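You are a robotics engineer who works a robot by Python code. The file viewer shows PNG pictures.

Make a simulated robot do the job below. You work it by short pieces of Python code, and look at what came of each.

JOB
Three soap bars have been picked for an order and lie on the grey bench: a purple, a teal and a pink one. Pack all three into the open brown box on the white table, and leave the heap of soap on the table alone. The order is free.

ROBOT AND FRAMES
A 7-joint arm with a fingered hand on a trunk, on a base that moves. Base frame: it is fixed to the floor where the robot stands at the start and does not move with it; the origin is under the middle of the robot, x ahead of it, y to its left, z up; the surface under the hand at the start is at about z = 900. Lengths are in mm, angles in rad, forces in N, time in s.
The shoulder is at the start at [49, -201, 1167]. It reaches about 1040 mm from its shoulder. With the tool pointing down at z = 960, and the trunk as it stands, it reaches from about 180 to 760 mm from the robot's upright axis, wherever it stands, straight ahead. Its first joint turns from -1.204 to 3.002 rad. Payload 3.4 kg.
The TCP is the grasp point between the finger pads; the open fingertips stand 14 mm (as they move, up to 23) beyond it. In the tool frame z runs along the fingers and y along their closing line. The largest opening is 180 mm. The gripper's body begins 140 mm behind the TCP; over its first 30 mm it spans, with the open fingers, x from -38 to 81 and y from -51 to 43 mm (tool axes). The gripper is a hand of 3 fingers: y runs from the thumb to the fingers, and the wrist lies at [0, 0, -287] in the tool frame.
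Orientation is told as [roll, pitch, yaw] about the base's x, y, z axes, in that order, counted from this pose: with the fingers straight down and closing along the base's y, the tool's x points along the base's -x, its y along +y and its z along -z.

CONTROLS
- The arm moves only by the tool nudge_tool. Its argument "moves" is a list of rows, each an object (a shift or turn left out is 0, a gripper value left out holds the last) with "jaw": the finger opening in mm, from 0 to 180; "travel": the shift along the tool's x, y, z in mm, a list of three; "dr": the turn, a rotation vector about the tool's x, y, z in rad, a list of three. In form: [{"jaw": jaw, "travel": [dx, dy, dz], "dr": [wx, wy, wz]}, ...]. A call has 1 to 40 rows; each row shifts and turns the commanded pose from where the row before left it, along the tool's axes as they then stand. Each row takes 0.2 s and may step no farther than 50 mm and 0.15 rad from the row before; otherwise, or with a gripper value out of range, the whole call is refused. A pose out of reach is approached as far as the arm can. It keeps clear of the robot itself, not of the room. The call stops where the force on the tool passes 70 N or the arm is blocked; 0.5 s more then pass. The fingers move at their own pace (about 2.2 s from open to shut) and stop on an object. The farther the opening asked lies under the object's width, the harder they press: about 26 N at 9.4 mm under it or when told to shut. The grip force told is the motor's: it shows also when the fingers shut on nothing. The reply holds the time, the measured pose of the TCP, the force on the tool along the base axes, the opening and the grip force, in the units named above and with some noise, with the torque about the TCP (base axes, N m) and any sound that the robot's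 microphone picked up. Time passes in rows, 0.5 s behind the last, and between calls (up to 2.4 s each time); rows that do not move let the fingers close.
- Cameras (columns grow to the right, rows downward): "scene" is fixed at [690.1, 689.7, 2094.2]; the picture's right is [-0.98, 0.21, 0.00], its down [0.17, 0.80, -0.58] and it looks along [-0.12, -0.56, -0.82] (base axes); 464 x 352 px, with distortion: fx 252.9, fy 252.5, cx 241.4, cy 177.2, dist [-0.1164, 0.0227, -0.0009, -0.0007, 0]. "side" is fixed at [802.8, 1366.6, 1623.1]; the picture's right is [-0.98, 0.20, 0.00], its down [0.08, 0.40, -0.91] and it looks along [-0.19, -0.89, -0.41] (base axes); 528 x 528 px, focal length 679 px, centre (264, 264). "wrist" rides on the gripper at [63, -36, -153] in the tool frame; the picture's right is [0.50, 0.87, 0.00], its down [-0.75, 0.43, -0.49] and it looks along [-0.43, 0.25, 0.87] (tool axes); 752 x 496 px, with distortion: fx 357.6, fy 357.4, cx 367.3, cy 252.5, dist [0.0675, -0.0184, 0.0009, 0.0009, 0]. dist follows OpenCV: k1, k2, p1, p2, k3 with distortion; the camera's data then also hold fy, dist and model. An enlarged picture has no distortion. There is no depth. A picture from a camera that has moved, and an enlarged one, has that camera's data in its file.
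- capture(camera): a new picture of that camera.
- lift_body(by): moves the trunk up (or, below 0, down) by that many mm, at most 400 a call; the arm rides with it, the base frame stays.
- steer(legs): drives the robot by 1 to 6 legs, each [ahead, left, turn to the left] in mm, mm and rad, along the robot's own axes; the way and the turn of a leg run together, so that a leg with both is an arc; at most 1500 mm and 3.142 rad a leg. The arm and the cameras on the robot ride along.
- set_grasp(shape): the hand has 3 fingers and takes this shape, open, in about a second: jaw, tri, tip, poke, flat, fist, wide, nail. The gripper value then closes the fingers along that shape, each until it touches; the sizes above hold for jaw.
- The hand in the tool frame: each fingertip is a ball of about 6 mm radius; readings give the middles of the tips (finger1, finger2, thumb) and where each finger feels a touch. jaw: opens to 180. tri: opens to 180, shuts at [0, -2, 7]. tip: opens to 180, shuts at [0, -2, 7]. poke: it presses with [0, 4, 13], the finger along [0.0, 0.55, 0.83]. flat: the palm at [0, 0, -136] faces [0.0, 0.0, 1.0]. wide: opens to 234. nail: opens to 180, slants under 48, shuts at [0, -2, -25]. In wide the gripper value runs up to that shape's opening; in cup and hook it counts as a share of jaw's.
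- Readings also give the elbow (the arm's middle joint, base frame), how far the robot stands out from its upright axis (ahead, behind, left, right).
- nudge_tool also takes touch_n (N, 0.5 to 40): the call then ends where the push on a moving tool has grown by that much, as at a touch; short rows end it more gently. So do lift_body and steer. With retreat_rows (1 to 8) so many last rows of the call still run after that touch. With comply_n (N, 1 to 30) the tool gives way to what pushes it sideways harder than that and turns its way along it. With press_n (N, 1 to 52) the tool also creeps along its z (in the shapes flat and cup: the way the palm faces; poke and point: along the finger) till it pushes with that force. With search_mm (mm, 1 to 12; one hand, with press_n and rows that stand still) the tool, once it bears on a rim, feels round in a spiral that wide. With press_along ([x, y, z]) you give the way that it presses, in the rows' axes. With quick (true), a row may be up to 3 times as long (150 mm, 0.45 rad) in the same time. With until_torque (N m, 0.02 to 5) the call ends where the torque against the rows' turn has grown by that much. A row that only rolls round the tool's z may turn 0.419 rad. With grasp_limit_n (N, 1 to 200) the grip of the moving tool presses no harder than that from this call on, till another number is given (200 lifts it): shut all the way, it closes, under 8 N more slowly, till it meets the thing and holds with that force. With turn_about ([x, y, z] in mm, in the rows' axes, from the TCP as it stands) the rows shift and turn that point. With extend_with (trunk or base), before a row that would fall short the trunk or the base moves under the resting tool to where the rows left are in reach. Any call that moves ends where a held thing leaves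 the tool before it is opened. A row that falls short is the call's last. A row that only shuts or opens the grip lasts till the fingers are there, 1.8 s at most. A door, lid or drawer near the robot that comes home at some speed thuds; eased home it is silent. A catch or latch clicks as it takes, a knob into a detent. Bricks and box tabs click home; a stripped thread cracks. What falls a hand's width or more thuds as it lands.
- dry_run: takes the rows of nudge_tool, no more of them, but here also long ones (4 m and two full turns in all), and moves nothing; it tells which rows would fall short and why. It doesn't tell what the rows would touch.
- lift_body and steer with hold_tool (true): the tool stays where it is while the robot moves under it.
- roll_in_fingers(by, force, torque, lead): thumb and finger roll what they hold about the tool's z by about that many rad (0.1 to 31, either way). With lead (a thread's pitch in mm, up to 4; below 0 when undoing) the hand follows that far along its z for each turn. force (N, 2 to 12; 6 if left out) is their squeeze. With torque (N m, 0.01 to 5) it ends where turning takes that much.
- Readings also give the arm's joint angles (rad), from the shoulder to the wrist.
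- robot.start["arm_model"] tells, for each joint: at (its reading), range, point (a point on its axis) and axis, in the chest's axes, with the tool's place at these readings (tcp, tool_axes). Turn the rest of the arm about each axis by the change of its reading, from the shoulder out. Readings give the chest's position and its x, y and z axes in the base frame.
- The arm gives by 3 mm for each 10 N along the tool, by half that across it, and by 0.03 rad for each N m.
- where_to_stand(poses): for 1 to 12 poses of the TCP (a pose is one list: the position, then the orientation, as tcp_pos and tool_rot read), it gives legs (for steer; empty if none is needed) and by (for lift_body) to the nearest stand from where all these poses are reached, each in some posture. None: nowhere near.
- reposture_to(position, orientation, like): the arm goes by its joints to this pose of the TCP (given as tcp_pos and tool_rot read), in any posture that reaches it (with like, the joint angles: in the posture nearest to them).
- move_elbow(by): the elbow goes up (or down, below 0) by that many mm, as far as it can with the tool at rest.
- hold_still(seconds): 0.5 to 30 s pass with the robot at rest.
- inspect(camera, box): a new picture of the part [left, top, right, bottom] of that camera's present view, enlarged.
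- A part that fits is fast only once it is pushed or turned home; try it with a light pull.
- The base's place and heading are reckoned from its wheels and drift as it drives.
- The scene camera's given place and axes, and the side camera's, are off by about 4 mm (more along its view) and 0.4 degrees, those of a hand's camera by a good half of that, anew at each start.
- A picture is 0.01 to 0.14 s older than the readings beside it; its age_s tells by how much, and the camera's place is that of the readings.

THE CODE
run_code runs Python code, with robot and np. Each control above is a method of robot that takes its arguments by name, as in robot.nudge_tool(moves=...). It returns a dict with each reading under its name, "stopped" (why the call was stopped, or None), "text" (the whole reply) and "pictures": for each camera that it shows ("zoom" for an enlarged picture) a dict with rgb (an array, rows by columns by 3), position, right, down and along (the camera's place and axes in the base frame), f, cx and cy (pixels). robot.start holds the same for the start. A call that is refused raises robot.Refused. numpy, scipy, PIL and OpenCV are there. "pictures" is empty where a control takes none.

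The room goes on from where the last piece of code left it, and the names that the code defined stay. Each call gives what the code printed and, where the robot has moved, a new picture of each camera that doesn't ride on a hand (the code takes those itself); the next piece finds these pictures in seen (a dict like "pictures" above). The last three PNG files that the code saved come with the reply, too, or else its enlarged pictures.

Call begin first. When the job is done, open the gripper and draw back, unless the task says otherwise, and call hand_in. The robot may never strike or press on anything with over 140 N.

Request:
begin()

```text
The code runs in /workdir/runs/start0.
t: 0.0
tcp_pos: [413.6, -162.3, 1243.4]
tool_rot: [0.002, 0.001, 0.0]
contact_force: [0.9, -0.4, 0.3]
moment: [0.03, 0.01, -0.01]
opening: 179.9
gripper_force: 0.2
shape: jaw
fingertips: [[82.8, 47.5, 6.8], [-83.0, 48.0, 6.7], [0.6, -96.0, 6.7]]
joint angles: [2.389, 0.761, -1.576, 1.632, -0.983, 2.009, 2.574]
elbow: [271.2, -442.9, 1366.0]
trunk travel left (down, up): [-275.0, 267.0]
robot x, y, heading: [-1.6, -3.0, 0.001]
stands out: [525.0, 255.0, 237.0, 521.0]
chest position: [32.2, -4.2, 1168.7]
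chest axes: [[0.9951, 0.0004, -0.0988], [0.0, 1.0, 0.0042], [0.0988, -0.0042, 0.9951]]
at 0 s; pictures: scene, side
```

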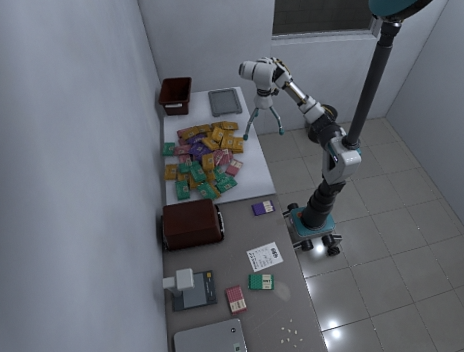

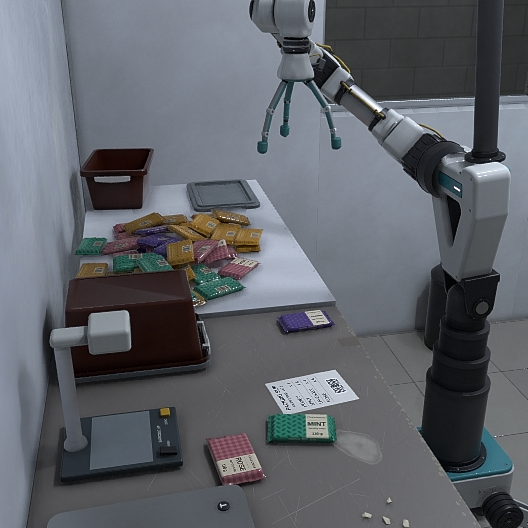

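```python
from PIL import Image
import cv2, json
print(robot.start.keys())
print(robot.start['arm_model'])
for k,v in robot.start['pictures'].items():
    print(k,{a:b for a,b in v.items() if a!='rgb'})
r=robot.capture(camera='wrist')
print(r['text'])
p=r['pictures']['wrist']; print({a:b for a,b in p.items() if a!='rgb'})
Image.fromarray(p['rgb']).save('w0.png')
r=robot.inspect(camera='scene',box=[140,60,300,220]); Image.fromarray(r['pictures']['zoom']['rgb']).save('z1.png')
print({a:b for a,b in r['pictures']['zoom'].items() if a!='rgb'})
r=robot.inspect(camera='scene',box=[150,180,320,350]); Image.fromarray(r['pictures']['zoom']['rgb']).save('z2.png')
```

```text
dict_keys(['stopped', 'text', 't', 'tcp_pos', 'tool_rot', 'contact_force', 'moment', 'opening', 'gripper_force', 'shape', 'fingertips', 'joint angles', 'elbow', 'trunk travel left (down, up)', 'robot x, y, heading', 'stands out', 'chest position', 'chest axes', 'pictures', 'arm_model'])
{'at': [2.38988, 0.76114, -1.57533, 1.63188, -0.98192, 2.00852, 2.57488], 'range': [[-1.15192, 2.96706], [-0.40143, 2.56563], [-2.56563, 2.56563], [0.03491, 2.51327], [-2.86234, 2.86234], [-2.00713, 2.00713], [-3.00197, 3.00197]], 'point': [[16.4, -121.2, 0.9], [16.3, -196.1, 1.2], [73.2, -275.5, 62.7], [221.1, -437.4, 222.4], [288.0, -370.9, 293.4], [339.2, -150.1, 400.0], [344.7, -150.5, 345.3]], 'axis': [[-0.0004, -1.0, 0.0042], [0.7326, -0.0031, -0.6806], [0.4925, -0.6878, 0.5333], [-0.7305, 0.0065, 0.6829], [0.4422, 0.7666, 0.4657], [-0.8386, 0.5376, -0.0887], [0.1009, -0.0068, -0.9949]], 'slides': [False, False, False, False, False, False, False], 'tcp': [368.1, -152.0, 114.3], 'tool_axes': [[-0.9949, 0.0009, -0.1009], [0.0015, 1.0, -0.0067], [0.1009, -0.0068, -0.9949]]}
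scene {'position': array([ 690.1,  689.7, 2094.2]), 'right': array([-0.9771,  0.2129,  0.    ]), 'down': array([ 0.1741,  0.7987, -0.576 ]), 'along': array([-0.1227, -0.5628, -0.8174]), 'f': 252.9, 'cx': 241.4, 'cy': 177.2, 'fy': 252.5, 'dist': array([-0.1164,  0.0227, -0.0009, -0.0007,  0.    ]), 'model': 'radial', 'age_s': 0.088}
wrist {'position': array([ 350.8, -198.9, 1395.4]), 'right': array([-0.4984,  0.867 ,  0.002 ]), 'down': array([0.755 , 0.4329, 0.4924]), 'along': array([ 0.4259,  0.2469, -0.8704]), 'f': 357.6, 'cx': 367.3, 'cy': 252.5, 'fy': 357.4, 'dist': array([ 0.0675, -0.0184,  0.0009,  0.0009,  0.    ]), 'model': 'radial', 'age_s': 0.052}
side {'position': array([ 802.8, 1366.6, 1623.1]), 'right': array([-0.979 ,  0.2037,  0.    ]), 'down': array([ 0.0828,  0.3979, -0.9137]), 'along': array([-0.1861, -0.8945, -0.4064]), 'f': 678.6, 'cx': 264.0, 'cy': 264.0, 'age_s': 0.061}
taken
{'position': array([ 350.8, -198.9, 1395.4]), 'right': array([-0.4984,  0.867 ,  0.002 ]), 'down': array([0.755 , 0.4329, 0.4924]), 'along': array([ 0.4259,  0.2469, -0.8704]), 'f': 357.6, 'cx': 367.3, 'cy': 252.5, 'fy': 357.4, 'dist': array([ 0.0675, -0.0184,  0.0009,  0.0009,  0.    ]), 'model': 'radial', 'age_s': 0.052}
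{'position': array([ 690.1,  689.7, 2094.2]), 'right': array([-0.9771,  0.2129,  0.    ]), 'down': array([ 0.1741,  0.7987, -0.576 ]), 'along': array([-0.1227, -0.5628, -0.8174]), 'f': 538.8, 'cx': 280.2, 'cy': 260.9, 'age_s': 0.088}
at 0 s; pictures: w0.png, z1.png, z2.png
```

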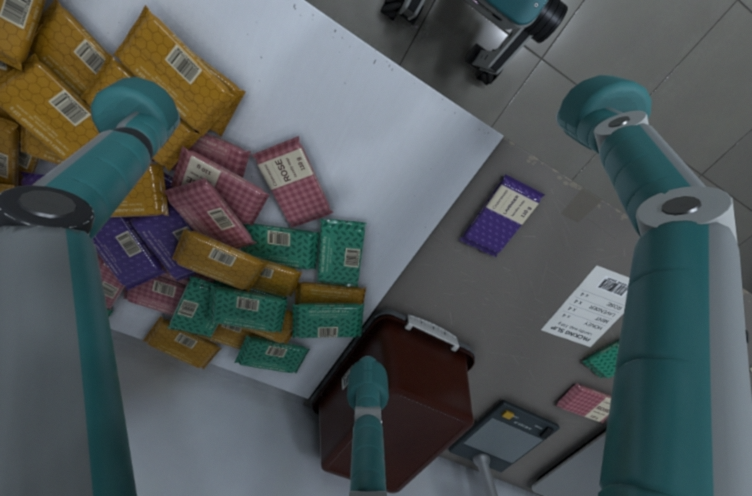

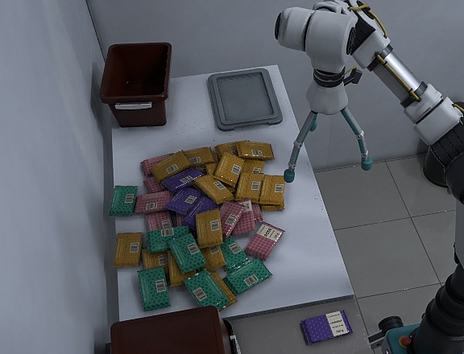

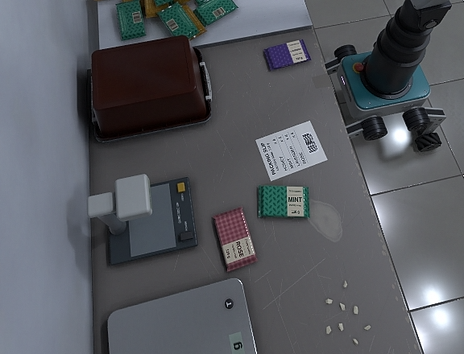

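```python
from scipy.spatial.transform import Rotation as Rot
def ray(p,u,v):
    if 'dist' in p and p.get('dist') is not None:
        K=np.array([[p['f'],0,p['cx']],[0,p.get('fy',p['f']),p['cy']],[0,0,1]])
        x,y=cv2.undistortPointsIter(np.array([[[u,v]]],float),K,np.array(p['dist'],float),None,None,(cv2.TERM_CRITERIA_COUNT|cv2.TERM_CRITERIA_EPS,100,1e-9))[0,0]
    else:
        x=(u-p['cx'])/p['f']; y=(v-p['cy'])/p['f']
    d=np.array(p['along'])+x*np.array(p['right'])+y*np.array(p['down'])
    return np.array(p['position'],float),d/np.linalg.norm(d)
def onz(p,u,v,z):
    o,d=ray(p,u,v); return o+d*(z-o[2])/d[2]
def tri(*obs):
    A=np.zeros((3,3));b=np.zeros(3);rs=[]
    for p,u,v in obs:
        o,d=ray(p,u,v);M=np.eye(3)-np.outer(d,d);A+=M;b+=M@o;rs.append((o,M))
    X=np.linalg.solve(A,b)
    return X.round(1),[round(float(np.linalg.norm(M@(X-o))),1) for o,M in rs]
def proj(p,X):
    X=np.array(X,float)-p['position']
    x=X@p['right']/(X@p['along']);y=X@p['down']/(X@p['along'])
    if p.get('dist') is not None:
        k1,k2,p1,p2,k3=p['dist'];r2=x*x+y*y;s=1+k1*r2+k2*r2*r2+k3*r2**3
        x,y=x*s+2*p1*x*y+p2*(r2+2*x*x),y*s+p1*(r2+2*y*y)+2*p2*x*y
    return np.array([p['f']*x+p['cx'],p.get('fy',p['f'])*y+p['cy']])
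def zoom(cam,box,name=None,scale=1):
    p=robot.inspect(camera=cam,box=box)['pictures']['zoom']
    if name:
        im=Image.fromarray(p['rgb'])
        if scale!=1: im=im.resize((im.width*scale,im.height*scale),Image.BICUBIC)
        im.save(name)
    return p
zs1=zoom('side',[180,290,380,490],'a.png',2)
zs2=zoom('side',[60,120,200,260],'b.png',2)
zc2=zoom('scene',[145,65,215,135],'c.png',2)
print(zs1['rgb'].shape,zs2['rgb'].shape,zc2['rgb'].shape)
```

```text
(528, 528, 3) (528, 528, 3) (354, 464, 3)
at 0 s; pictures: a.png, b.png, c.png
```

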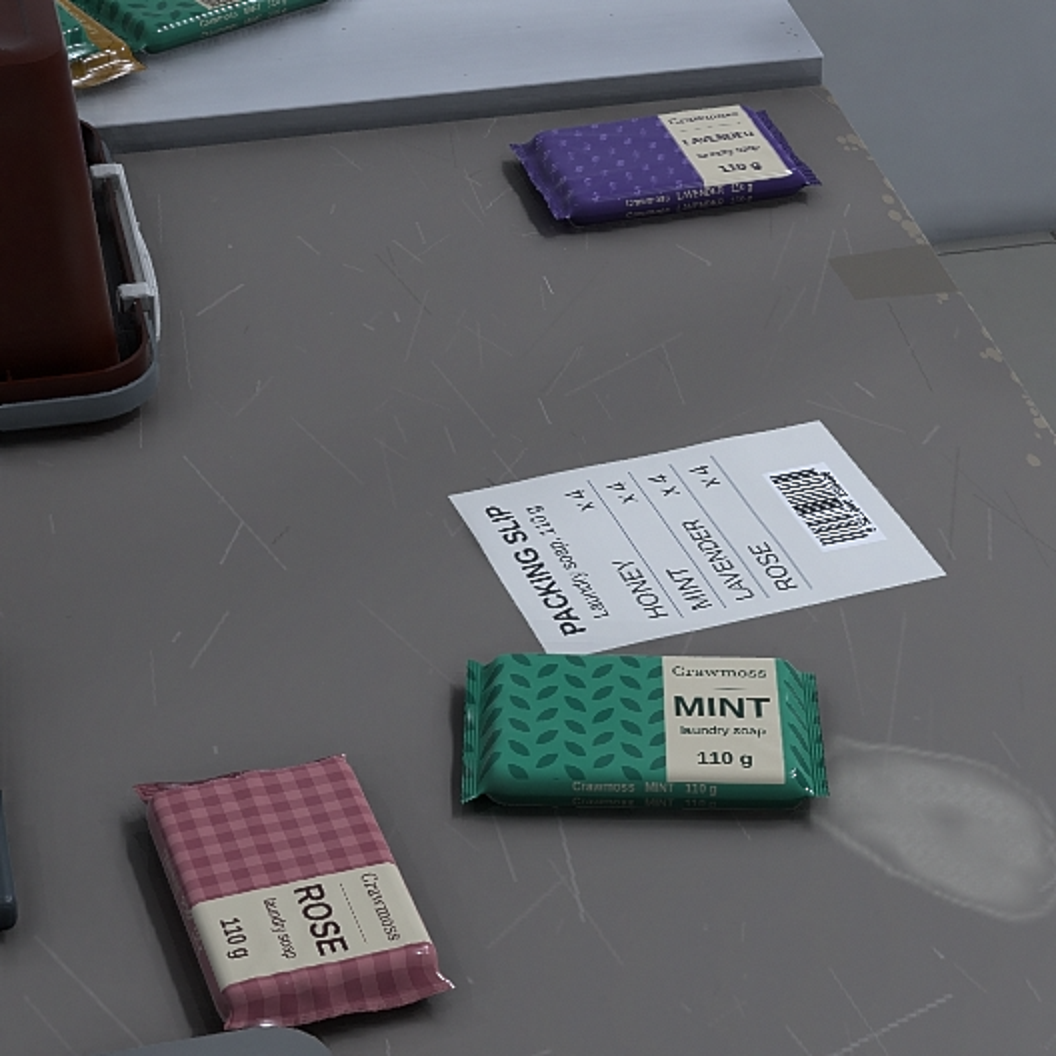

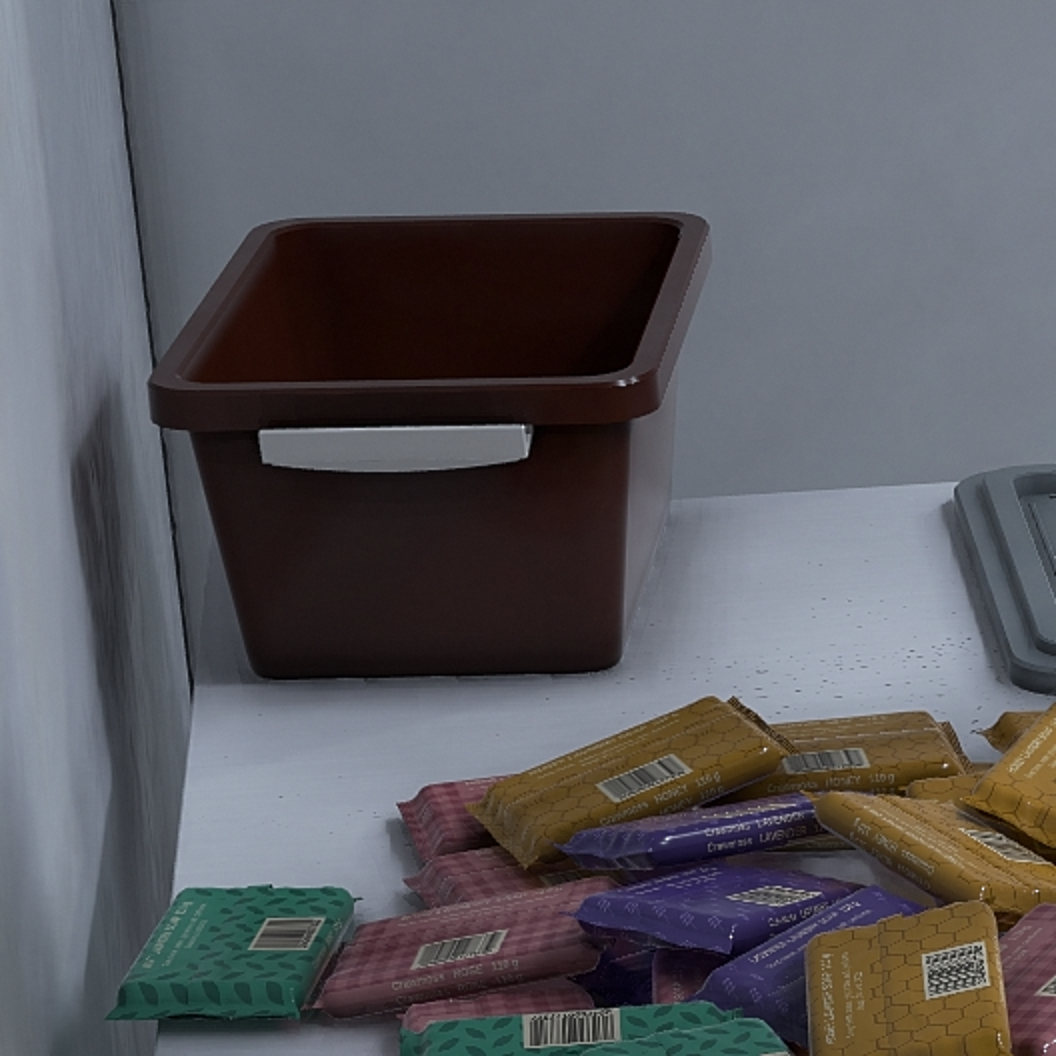

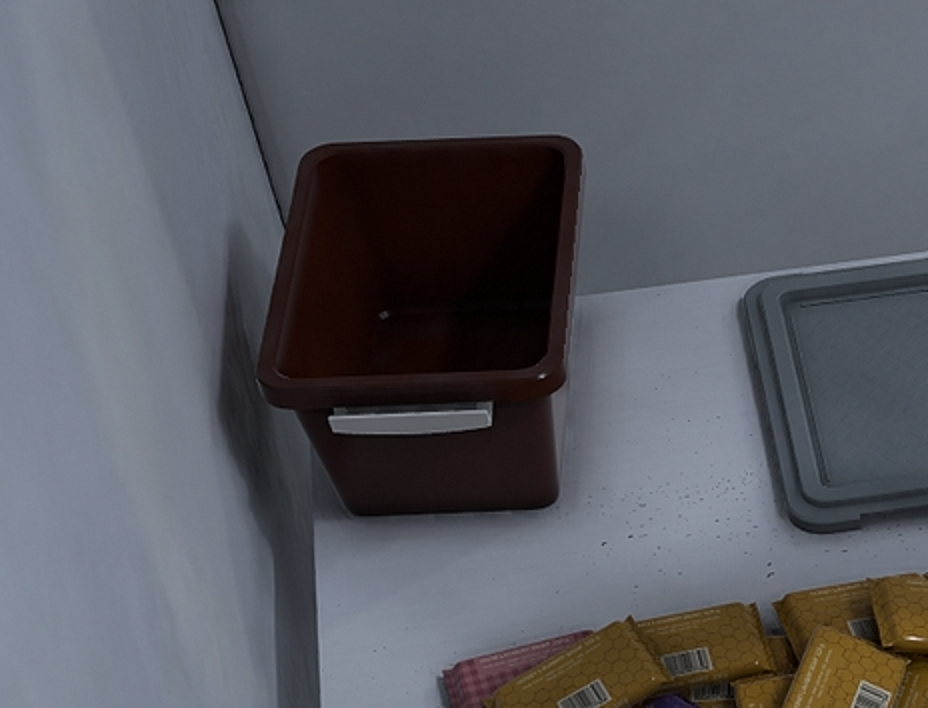

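```python
def h(p,u,v,s=2): return (p,(u+.5)/s-.5,(v+.5)/s-.5)
# box rim outer corners (approx. sharp corners)
for n,a,b in [('near-wall',(146,383),(254,382)),('near-robot',(660,378),(566,379)),('far-robot',(712,213),(583,134)),('far-wall',(262,220),(303,144)),('bottom near wall',(252,678),(349,515)),('bottom near robot',(622,670),(558,506)),('handle l',(260,431),(329,417)),('handle r',(526,428),(490,411))]:
    print(n,tri(h(zs2,*a),h(zc2,*b)))
zc1=zoom('scene',[205,190,305,320],'a.png',2)
zc3=zoom('scene',[215,235,295,320],'b.png',2)
```

```text
near-wall (array([ 948.3, -768.7, 1026. ]), [1.2, 1.2])
near-robot (array([ 738.3, -722.4, 1028.9]), [2.2, 2.2])
far-robot (array([  698.9, -1021.7,  1021.7]), [3.2, 3.2])
far-wall (array([  906.9, -1055.1,  1020.9]), [1.6, 1.6])
bottom near wall (array([ 917.7, -785.4,  888.4]), [3.0, 3.0])
bottom near robot (array([ 763.2, -759.8,  890.1]), [1.2, 1.2])
handle l (array([ 902.6, -740. , 1011. ]), [1.7, 1.7])
handle r (array([ 794.1, -723.6, 1010.5]), [2.5, 2.5])
at 0 s; pictures: a.png, b.png
```

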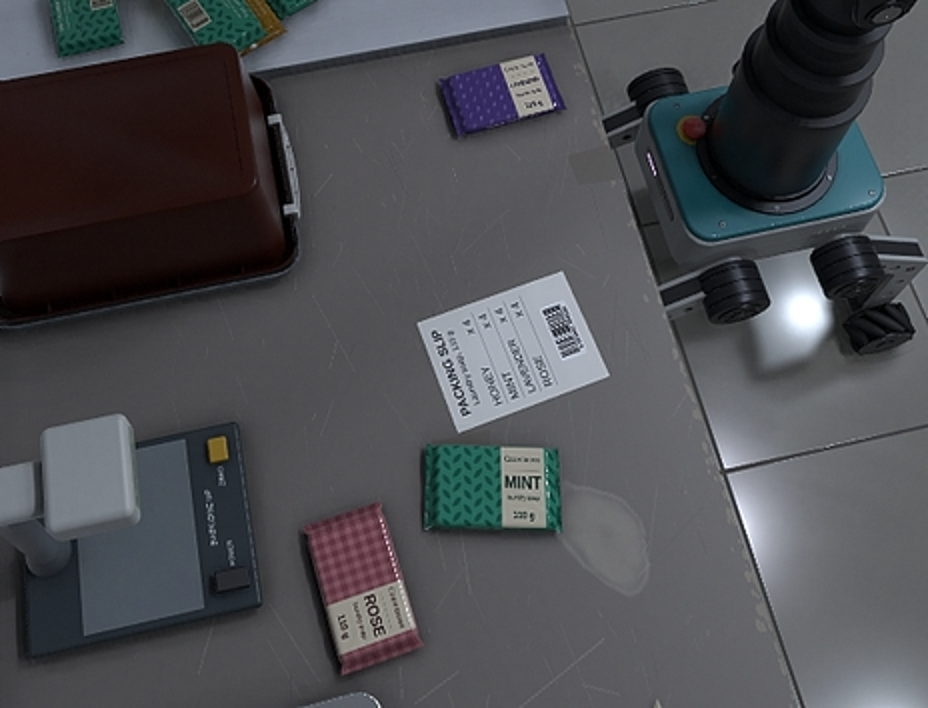

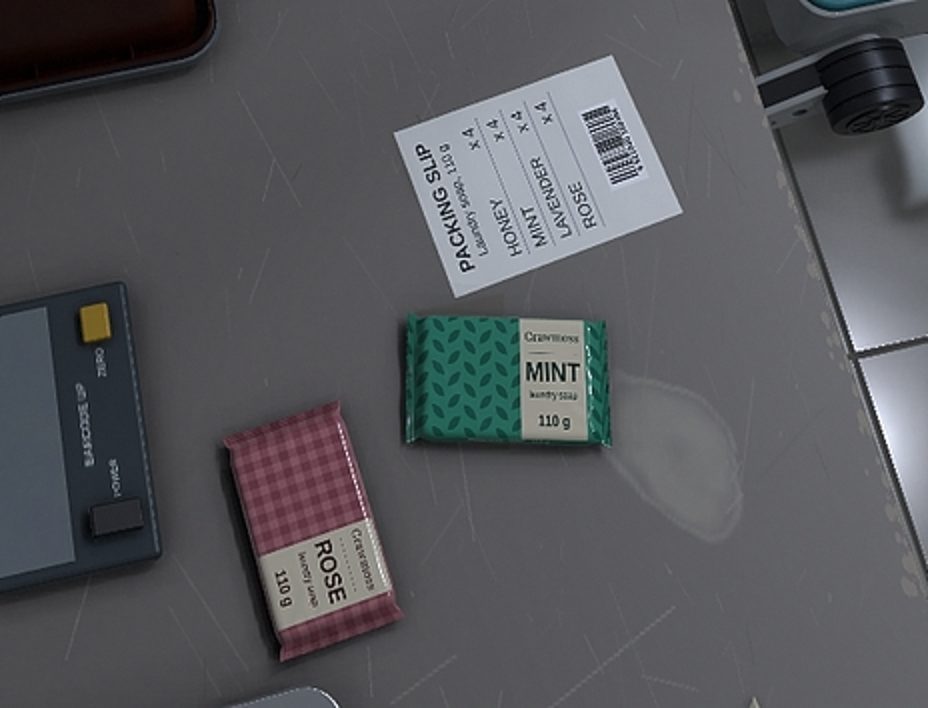

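```python
w0=p if 'dist' in p else None
w0=robot.start['pictures']['wrist']
for n,a,b in [('slip1',(449,496),(394,133)),('slip2',(820,421),(612,56)),('slip3',(946,574),(682,212)),
 ('mint fin a',(467,660),(409,314)),('mint fin b',(462,803),(406,443)),('mint fin c',(829,795),(612,446)),('mint fin d',(816,673),(606,321)),
 ('mint label1',(663,657),(520,319)),('mint label2',(668,782),(522,438)),('mint label3',(784,783),(587,439)),
 ('rose a',(134,786),(223,441)),('rose b',(345,755),(339,402)),('rose c',(454,987),(404,617)),('rose d',(225,1029),(281,660)),('rose lab',(194,905),(260,556)),('rose lab2',(388,863),(363,520))]:
    print(n,tri(h(zs1,*a),h(zc3,*b)))
for n,a,b,c in [('lav a',(511,146),(439,80),(459,237)),('lav b',(555,219),(456,137),(495,256)),('lav c',(822,183),(566,108),(545,195)),('lav d',(762,110),(543,54),(505,175)),('lav lab',(659,115),(500,63),(486,207)),('lav lab3',(790,175),(546,108),(538,203)),('table corner',(822,58),(568,12),(503,136))]:
    print(n,tri(h(zs1,*a),h(zc1,*b)),tri(h(zs1,*a),h(zc1,*b),(w0,*c)))
print(onz(*h(zc1,575,22),870),onz(*h(zc1,800,700),870))
```

```text
slip1 (array([578.8, 299.1, 887.5]), [0.1, 0.1])
slip2 (array([432.7, 280.5, 888.6]), [0.7, 0.7])
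slip3 (array([419.3, 384.2, 889.6]), [0.5, 0.5])
mint fin a (array([595.4, 408.6, 897.4]), [0.3, 0.3])
mint fin b (array([612.2, 475.9, 894. ]), [0.4, 0.4])
mint fin c (array([500. , 503.2, 900.2]), [0.0, 0.0])
mint fin d (array([483.3, 436.6, 895.6]), [0.2, 0.2])
mint label1 (array([533.1, 426.2, 902. ]), [0.2, 0.2])
mint label2 (array([548.4, 488.6, 901.7]), [0.2, 0.2])
mint label3 (array([512.9, 497. , 902.1]), [0.0, 0.0])
rose a (array([713.2, 453.9, 899.9]), [0.6, 0.6])
rose b (array([644.6, 446.9, 895.6]), [0.7, 0.7])
rose c (array([633. , 561. , 897.4]), [0.8, 0.8])
rose d (array([701.6, 567. , 899.6]), [0.9, 0.9])
rose lab (array([703.3, 516.2, 902.5]), [0.9, 0.9])
rose lab2 (array([643.8, 511.1, 904.1]), [1.6, 1.6])
lav a (array([500.2,  55.9, 893.2]), [0.8, 0.8]) (array([500.3,  55.1, 892.6]), [0.5, 1.2, 0.7])
lav b (array([498.2, 124.5, 895.6]), [0.1, 0.1]) (array([498.5, 124. , 895.2]), [0.5, 0.4, 0.9])
lav c (array([380.7, 116. , 894.5]), [1.0, 1.0]) (array([382.3, 117.8, 896.6]), [0.9, 2.0, 1.6])
lav d (array([386.8,  50. , 895.3]), [1.5, 1.5]) (array([387.5,  49.7, 895.2]), [0.7, 2.3, 1.6])
lav lab (array([434.3,  53.2, 899.6]), [1.0, 1.0]) (array([436.2,  54.6, 901.4]), [1.0, 2.5, 2.8])
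lav lab3 (array([398.2, 114.6, 899.1]), [2.7, 2.7]) (array([398.2, 115.4, 900. ]), [2.4, 3.1, 0.7])
table corner (array([345.5,   4.7, 893.6]), [1.6, 1.6]) (array([348. ,   9.3, 897.9]), [1.9, 3.0, 1.6])
[333.38326878   5.4747982  870.        ] [343.10662869 660.62461228 870.        ]
at 0 s; pictures: none, as the robot has not moved
```

```python
R0=np.diag([-1.,1,-1])
def Rof(rpy): return Rot.from_euler('xyz',rpy).as_matrix()@R0
last=None
def show(r,full=False):
    global last; last=r
    ks=['t','tcp_pos','tool_rot','contact_force','opening','gripper_force']
    print(' '.join(f"{k}={np.round(r[k],3).tolist()}" for k in ks if k in r),'stopped=',r.get('stopped'))
    if full: print(r['text'])
for j in [150,120,100,80,60,40]:
    r=robot.nudge_tool(moves=[{'jaw':j}]*2); print(j,r['opening'],r['fingertips'])
    if j==100:
        zoom('side',[230,40,380,190],'a.png',2)
        Image.fromarray(robot.capture(camera='wrist')['pictures']['wrist']['rgb']).save('b.png')
print(r['text'])
```

```text
150 148.9 [[71.0, 40.9, 7.0], [-71.0, 41.5, 7.5], [0.6, -81.4, 6.9]]
120 118.4 [[57.9, 33.2, 7.0], [-55.8, 32.2, 6.4], [0.0, -65.8, 6.6]]
100 99.9 [[48.4, 28.2, 6.7], [-49.0, 27.9, 7.4], [0.2, -57.3, 7.4]]
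80 79.6 [[40.3, 22.8, 6.4], [-39.8, 23.1, 7.2], [-0.4, -46.5, 7.2]]
60 59.0 [[30.7, 18.0, 6.9], [-31.0, 18.7, 7.2], [0.2, -35.4, 7.3]]
40 38.4 [[22.7, 12.8, 7.1], [-23.1, 13.4, 6.8], [0.6, -26.4, 8.2]]
t: 8.7
tcp_pos: [412.8, -160.8, 1242.6]
tool_rot: [0.002, 0.001, -0.001]
contact_force: [-0.4, -0.9, 0.3]
mean force: [0.03, -0.36, 0.0]
moment: [-0.01, -0.01, 0.0]
opening: 38.4
gripper_force: 0.1
shape: jaw
fingertips: [[22.7, 12.8, 7.1], [-23.1, 13.4, 6.8], [0.6, -26.4, 8.2]]
joint angles: [2.391, 0.759, -1.574, 1.634, -0.977, 2.009, 2.58]
elbow: [272.5, -442.3, 1369.7]
joints allow a turn about the tool's z of: [0.524, -5.585]
trunk travel left (down, up): [-275.0, 267.0]
robot x, y, heading: [-1.6, -3.0, 0.001]
stands out: [524.0, 255.0, 237.0, 521.0]
chest position: [32.3, -4.2, 1168.7]
chest axes: [[0.9951, 0.0004, -0.0988], [0.0, 1.0, 0.0042], [0.0988, -0.0042, 0.9951]]
at 9 s; pictures: scene, side, a.png, b.png
```

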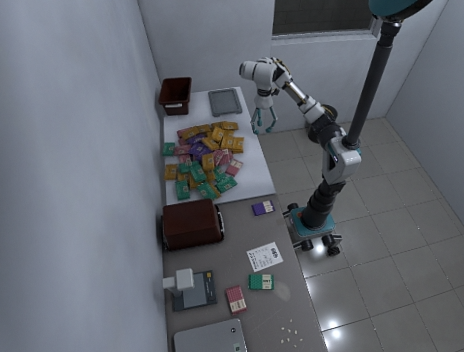

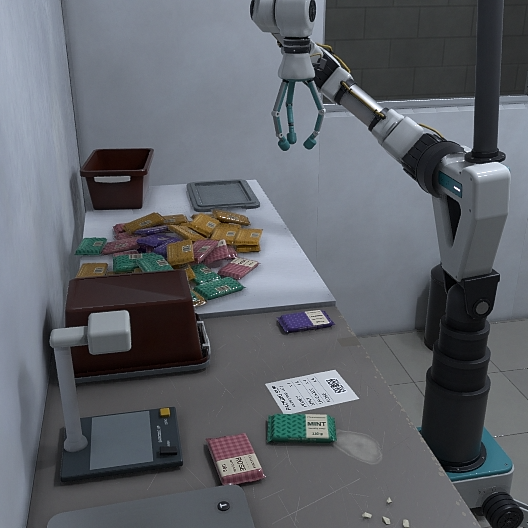

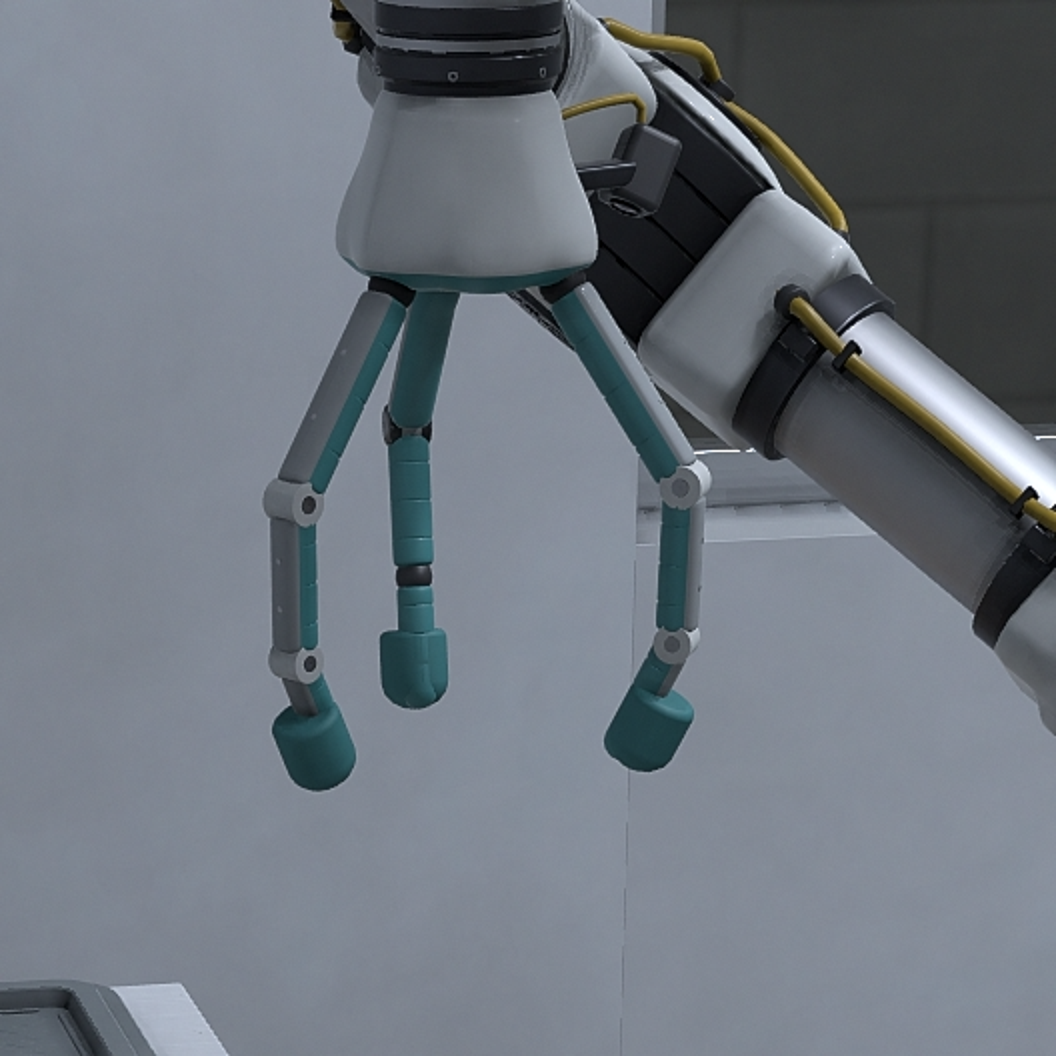

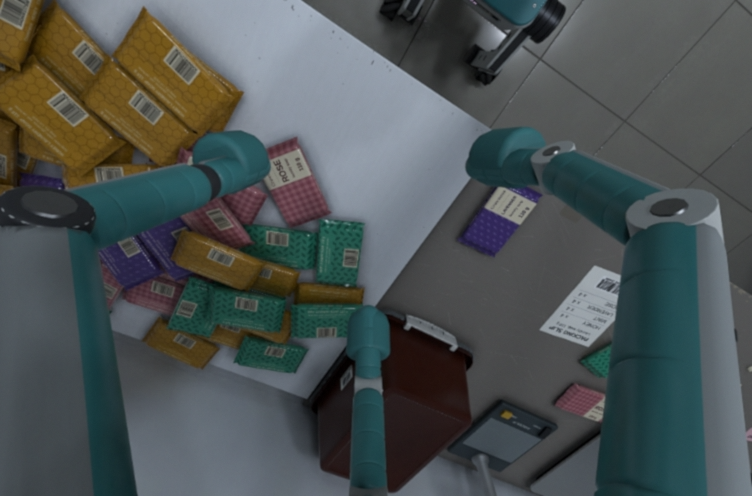

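```python
sc=seen['scene']; sd=seen['side']
zf=zoom('scene',[240,60,440,270],'a.png',2)
zg=zoom('side',[330,230,528,528],'b.png',2)
for uv in [(300,129),(385,117),(464,190)]: print(uv,onz(sc,*uv,0).round())
for uv in [(356,336),(420,330),(528,317),(435,346)]: print(uv,onz(sd,*uv,0).round())
print('table far corners',onz(sc,240,87,895).round(),onz(sd,256,180,895).round())
for yaw in [0,-0.15,np.pi-0.15,1.42,-1.72]:
    try:
        r=robot.where_to_stand(poses=[[823,-892,920,0,0,yaw],[823,-892,1100,0,0,yaw]]);print(yaw,r['text'])
    except Exception as e: print(e)
for n,P in [('lav',[441,100,900,0,0,0.06]),('mint',[548,470,900,0,0,-0.24]),('rose',[673,507,900,0,0,-1.47]),('rose',[673,507,900,0,0,1.67])]:
    r=robot.where_to_stand(poses=[P,P[:2]+[1100]+P[3:]]);print(n,r['text'])
```

```text
(300, 129) [ -452. -1288.     0.]
(385, 117) [-1632. -1284.     0.]
(464, 190) [-1920.   -77.     0.]
(356, 336) [ -197. -1293.     0.]
(420, 330) [ -518. -1285.     0.]
(528, 317) [-1101. -1297.     0.]
(435, 346) [ -525. -1130.     0.]
table far corners [ 335. -991.  895.] [ 344. -982.  895.]
0 legs: [[225.0, -450.0, 0.0], [0.0, 0.0, 0.262]]
by: 0.0
-0.15 legs: [[225.0, -450.0, 0.0], [0.0, 0.0, 0.262]]
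by: 0.0
2.991592653589793 legs: [[225.0, -450.0, 0.0], [0.0, 0.0, 0.262]]
by: 0.0
1.42 legs: [[225.0, -450.0, 0.0], [0.0, 0.0, 0.262]]
by: 0.0
-1.72 legs: [[225.0, -450.0, 0.0], [0.0, 0.0, 0.262]]
by: 0.0
lav legs: []
by: 0.0
mint legs: [[150.0, 225.0, 0.0]]
by: 0.0
rose legs: [[150.0, 450.0, 0.0]]
by: 0.0
rose legs: [[150.0, 375.0, 0.0]]
by: 100.0
at 9 s; pictures: scene, side, a.png, b.png
```

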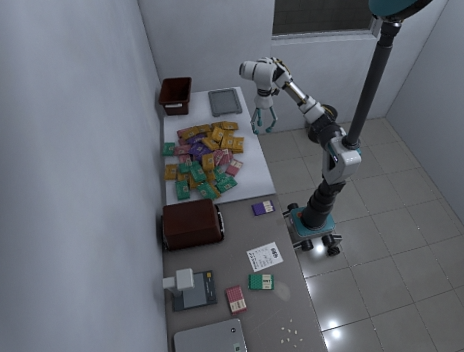

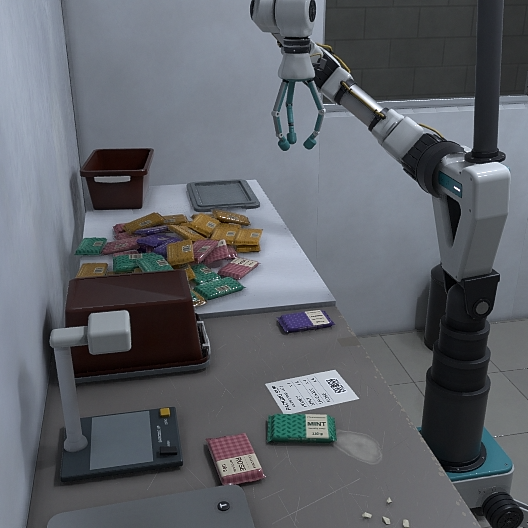

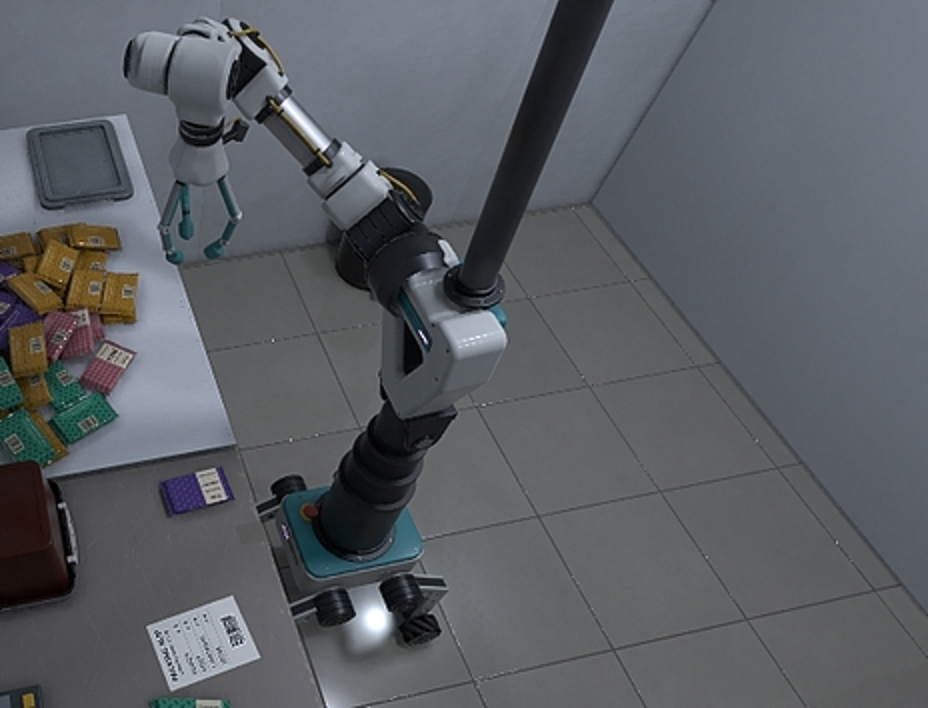

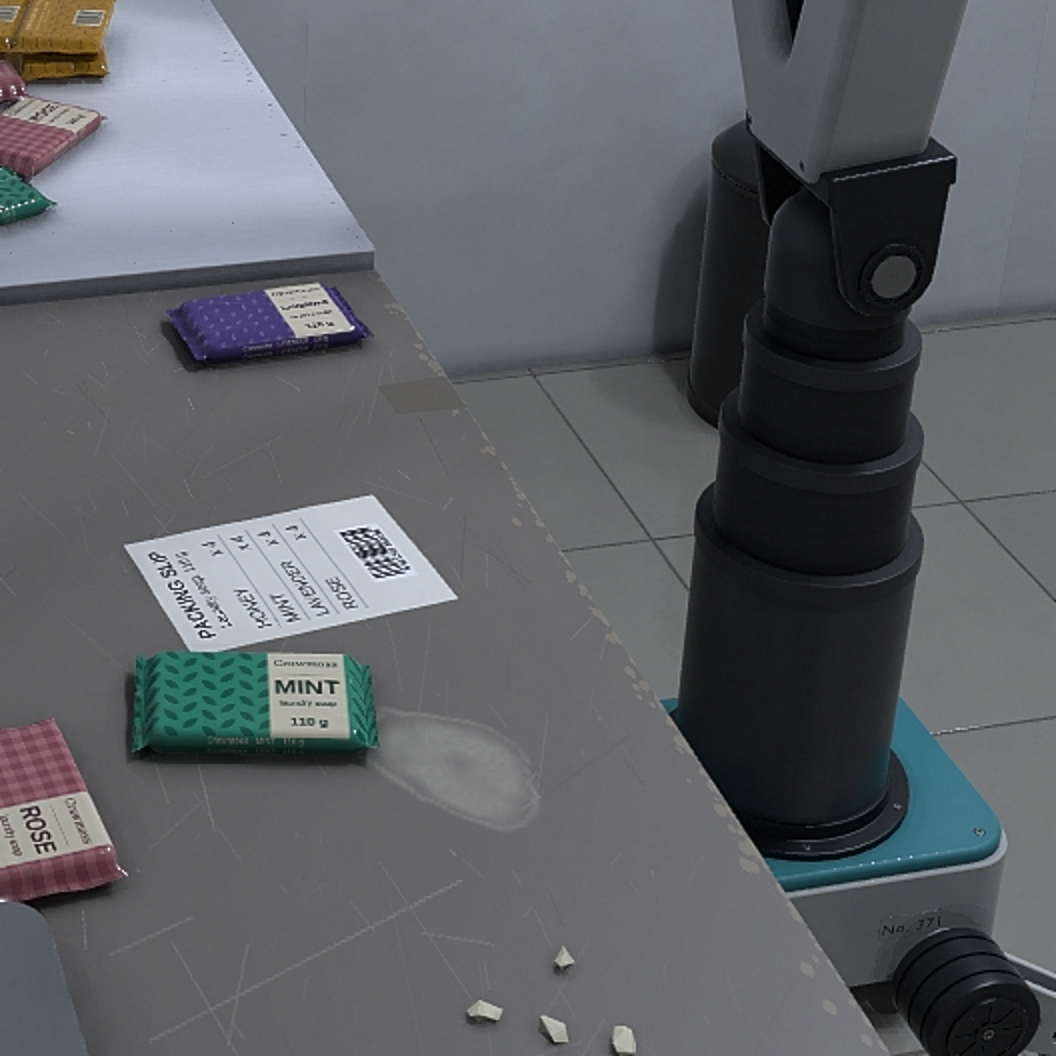

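```python
from scipy.optimize import least_squares
AM=robot.start['arm_model']
q0=np.array(AM['at']);lim=np.array(AM['range']);PT=np.array(AM['point']);AX=np.array(AM['axis']);AX/=np.linalg.norm(AX,axis=1)[:,None]
def fk(q,cp,cR):
    R=np.eye(3);t=np.zeros(3);pts=[]
    for i in range(7):
        pts.append(cp+cR@(R@PT[i]+t))
        Ri=Rot.from_rotvec(AX[i]*(q[i]-q0[i])).as_matrix()
        t=t+R@(PT[i]-Ri@PT[i]);R=R@Ri
    return cp+cR@(R@np.array(AM['tcp'])+t),cR@R@np.array(AM['tool_axes']).T,np.array(pts)
cp0=np.array(robot.start['chest position']);cR0=np.array(robot.start['chest axes']).T
def Rz(a): return Rot.from_euler('z',a).as_matrix()
def chest(bx,by,th,dz=0): return np.array([bx,by,dz])+Rz(th)@(cp0-[-1.6,-3,0]),Rz(th)@cR0
mid=lim.mean(1);half=(lim[:,1]-lim[:,0])/2
def ik(P,yaw,ch,qi):
    Rt=Rof([0,0,yaw])
    def f(q):
        p,R,_=fk(q,*ch)
        return np.r_[(p-P)/10,Rot.from_matrix(R@Rt.T).as_rotvec()*30,0.3*((q-mid)/half)**3]
    s=least_squares(f,np.clip(qi,lim[:,0]+1e-3,lim[:,1]-1e-3),bounds=(lim[:,0],lim[:,1]))
    p,R,pts=fk(s.x,*ch)
    return s.x,np.linalg.norm(p-P),np.linalg.norm(Rot.from_matrix(R@Rt.T).as_rotvec()),pts
np.set_printoptions(suppress=True,linewidth=160,precision=3)
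for dz in [0,120]:
  for n,P,yaw,b in [('lav',[441,100],0.06,(50,-350)),('mint',[548,470],-0.24,(50,50)),('rose',[673,507],-1.47,(50,150)),('box',[823,-892],-0.15,(50,-800)),('box',[823,-892],-0.15,(50,-900))]:
    for z in [905,1130]:
        q,e,er,pts=ik(np.array(P+[z]),yaw,chest(*b,np.pi/2,dz),q0-[0,0,0,0,0,0,1.5])
        print(dz,n,z,q.round(2),round(e,1),round(er,3),'elbow',pts[3].round())
zs4=zoom('side',[40,290,220,500],'a.png',2)
zc4=zoom('scene',[150,230,250,330],'b.png',2)
```

```text
0 lav 905 [ 2.48  1.3  -2.57  1.56 -1.2   1.42  3.  ] 49.3 0.262 elbow [ 613. -197. 1236.]
0 lav 1130 [ 2.81  1.04 -2.57  1.37 -1.03  1.82  3.  ] 50.9 0.219 elbow [ 571. -189. 1347.]
0 mint 905 [ 0.14  1.83 -0.23  1.74 -1.34  1.36 -2.79] 0.0 0.0 elbow [ 621.  127. 1259.]
0 mint 1130 [ 2.91  1.35 -2.37  1.51 -1.36  2.01 -2.79] 0.2 0.0 elbow [ 618.  157. 1261.]
0 rose 905 [ 0.51  1.96 -0.79  1.57 -1.2   1.25 -1.96] 0.0 0.0 elbow [ 612.  170. 1292.]
0 rose 1130 [ 0.4   2.17 -0.41  1.37 -1.    1.64 -2.07] 0.0 0.0 elbow [ 571.  167. 1375.]
0 box 905 [-0.52  2.13 -1.81  1.32 -2.22 -1.15 -2.1 ] 0.0 0.0 elbow [ 589. -652. 1318.]
0 box 1130 [2.59 0.91 0.7  1.43 1.07 1.7  0.68] 0.0 0.0 elbow [ 564. -637. 1357.]
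0 box 905 [-0.62  2.29 -1.58  1.4  -2.3  -1.08 -1.92] 0.0 0.0 elbow [ 559. -701. 1341.]
0 box 1130 [ 2.97  1.21 -2.57  2.51 -1.21  2.01 -1.93] 461.0 0.562 elbow [ 601. -783. 1308.]
120 lav 905 [ 2.19  1.29 -2.57  1.56 -1.2   1.12  3.  ] 40.6 0.239 elbow [ 612. -179. 1326.]
120 lav 1130 [ 2.66  1.21 -2.57  1.5  -1.13  1.63  3.  ] 53.6 0.258 elbow [ 601. -194. 1401.]
120 mint 905 [ 0.68  1.56 -0.82  1.7  -1.61  1.33 -2.76] 0.0 0.0 elbow [ 632.  134. 1277.]
120 mint 1130 [ 1.69  1.54 -1.26  1.68 -1.53  1.91 -2.75] 0.0 0.0 elbow [ 631.  144. 1298.]
120 rose 905 [ 0.4   1.83 -0.88  1.54 -1.27  1.04 -1.94] 0.0 0.0 elbow [ 626.  198. 1364.]
120 rose 1130 [ 0.5   2.06 -0.62  1.52 -1.11  1.44 -2.  ] 0.0 0.0 elbow [ 595.  160. 1451.]
120 box 905 [-0.52  1.98 -1.62  1.29 -2.27 -0.92 -2.07] 0.0 0.0 elbow [ 613. -680. 1390.]
120 box 1130 [-1.15  0.66  1.82  2.   -1.9   2.01 -3.  ] 185.7 0.691 elbow [  508. -1022.  1205.]
120 box 905 [-0.63  2.12 -1.37  1.38 -2.37 -0.84 -1.88] 0.0 0.0 elbow [ 592. -730. 1413.]
120 box 1130 [-1.15  0.81  1.79  1.93 -1.86  2.01 -3.  ] 153.7 0.574 elbow [  548. -1082.  1217.]
at 9 s; pictures: a.png, b.png
```

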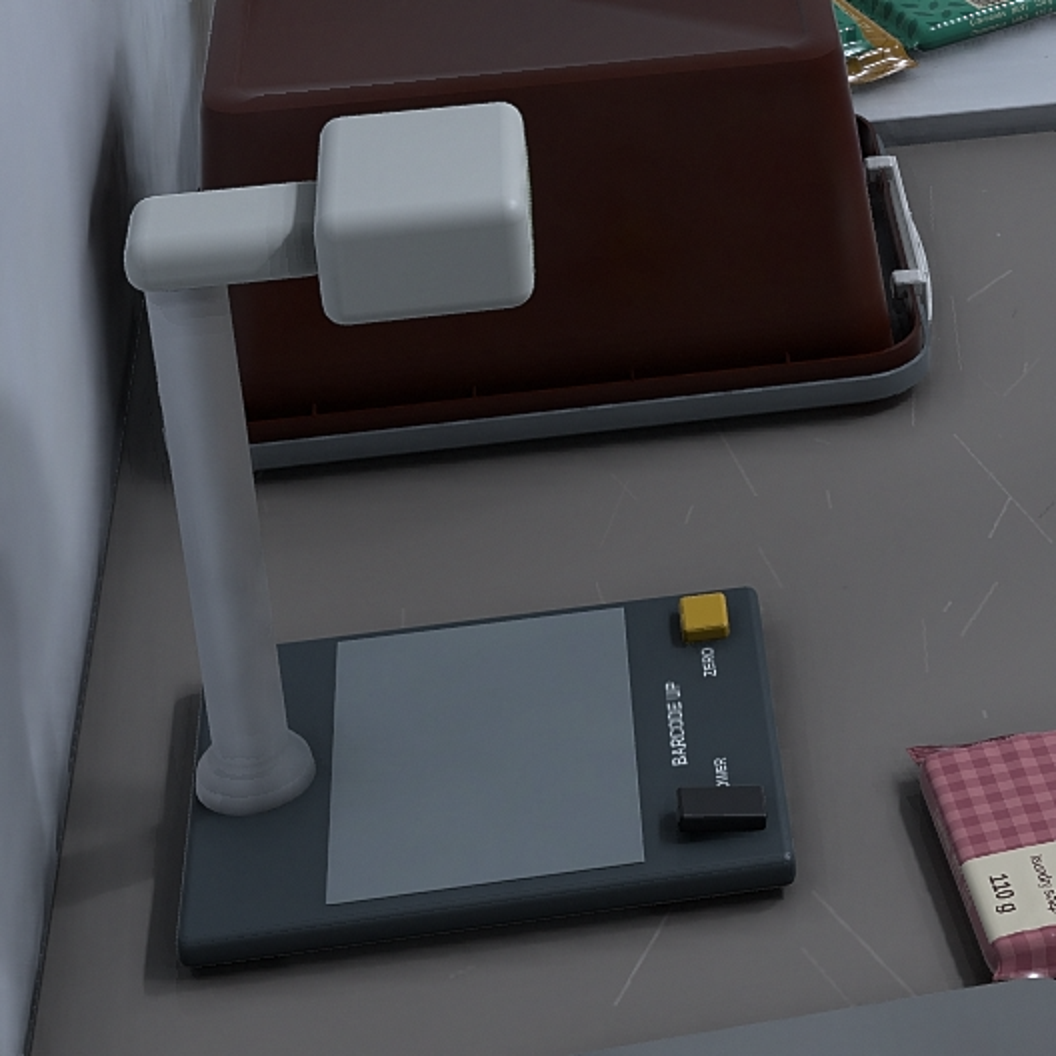

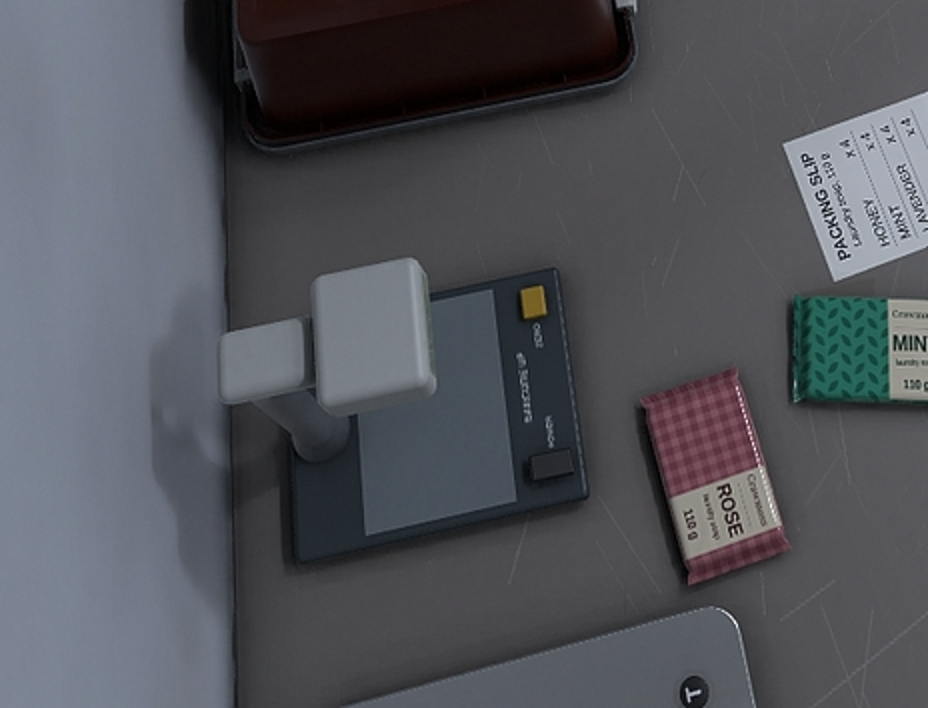

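```python
print('scanner head',tri(h(zs4,520,205),h(zc4,428,375)),tri(h(zs4,512,104),h(zc4,415,259)))
print('scanner base',tri(h(zs4,790,857),h(zc4,586,497)),tri(h(zs4,752,588),h(zc4,556,268)))
print('bench back edge',onz(*h(zc4,230,400),886).round(),onz(*h(zc4,235,700),886).round(),onz(*h(zc2,316,600),895).round())
print('scale corner',onz(*h(zc4,725,610),915).round(),onz(*h(zc4,400,700),915).round())
print('upturned',tri(h(zs4,815,45),h(zc1,245,185)), onz(*h(zc1,300,260),895).round())
def pose(r=None):
    r=r or last
    return np.array(r['tcp_pos'],float),Rof(r['tool_rot'])
def rows_to(P0,Rc,wps,step=40,astep=0.12):
    rows=[];P=np.array(P0,float);R=Rc.copy()
    for Pt,Rt in wps:
        Pt=np.array(Pt,float)
        if np.ndim(Rt)==0: Rt=Rof([0,0,Rt])
        w=Rot.from_matrix(R.T@Rt).as_rotvec()
        n=max(1,int(np.ceil(max(np.linalg.norm(Pt-P)/step,np.linalg.norm(w)/astep))))
        d=(Pt-P)/n
        for i in range(n):
            rows.append({'travel':(R.T@d).tolist(),'dr':(w/n).tolist()})
            R=R@Rot.from_rotvec(w/n).as_matrix()
        P=Pt
    return rows
P,R=pose()
wps=[([330,-420,1130],1.63),([330,-420,900],1.63),([330,-420,1130],1.63),([100,-700,1130],1.42),([-70,-800,1130],1.42),([-70,-800,915],1.42),([-70,-800,1130],1.42),([200,-600,1130],1.42),([300,-650,1130],0.1),([300,-650,900],0.1)]
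print(robot.dry_run(moves=rows_to(P,R,wps,400,2))['text'])
```

```text
scanner head (array([ 821.5,  459.1, 1120.8]), [0.7, 0.7]) (array([ 822.3,  395.1, 1121.5]), [0.7, 0.7])
scanner base (array([757.1, 504.4, 904. ]), [1.3, 1.3]) (array([755.8, 355.5, 900.5]), [0.7, 0.7])
bench back edge [988. 391. 886.] [991. 567. 886.] [ 941. -690.  895.]
scale corner [683. 587. 915.] [886. 592. 915.]
upturned (array([ 711.1,  194. , 1030.7]), [0.8, 0.8]) [675. 218. 895.]
Traceback (most recent call last):
  File "code8", line 23, in <module>
    P,R=pose()
        ~~~~^^
  File "code8", line 9, in pose
    return np.array(r['tcp_pos'],float),Rof(r['tool_rot'])
                    ~^^^^^^^^^^^
TypeError: 'NoneType' object is not subscriptable
at 9 s; pictures: none, as the robot has not moved
```

```python
show(robot.hold_still(seconds=0.5))
P,R=pose()
wps=[([330,-420,1130],1.63),([330,-420,900],1.63),([330,-420,1130],1.63),([100,-700,1130],1.42),([-70,-800,1130],1.42),([-70,-800,915],1.42),([-70,-800,1130],1.42),([200,-600,1130],1.42),([300,-650,1130],0.1),([300,-650,900],0.1)]
rr=robot.dry_run(moves=rows_to(P,R,wps,400,2));print(rr['text']);print(rr.keys())
```

```text
t=9.2 tcp_pos=[412.8, -160.8, 1242.6] tool_rot=[0.002, 0.001, -0.001] contact_force=[0.1, 0.0, 0.3] opening=39.2 gripper_force=0.1 stopped= None
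would fall short: row 1, 2 (row 1: joint 1, 6 at its end (1 is at the shoulder); short by 63.0 mm and 0.349 rad; another posture of the arm reaches the last pose; with extend_with the robot looks for a place from which the rows are in reach)
fingertips at the last pose, as now bent (base frame): [[276.0, -640.0, 895.0], [322.0, -636.0, 895.0], [303.0, -677.0, 894.0]]
dict_keys(['stopped', 'text', 'would fall short', 'fingertips at the last pose, as now bent (base frame)', 'pictures'])
at 9 s; pictures: scene, side
```

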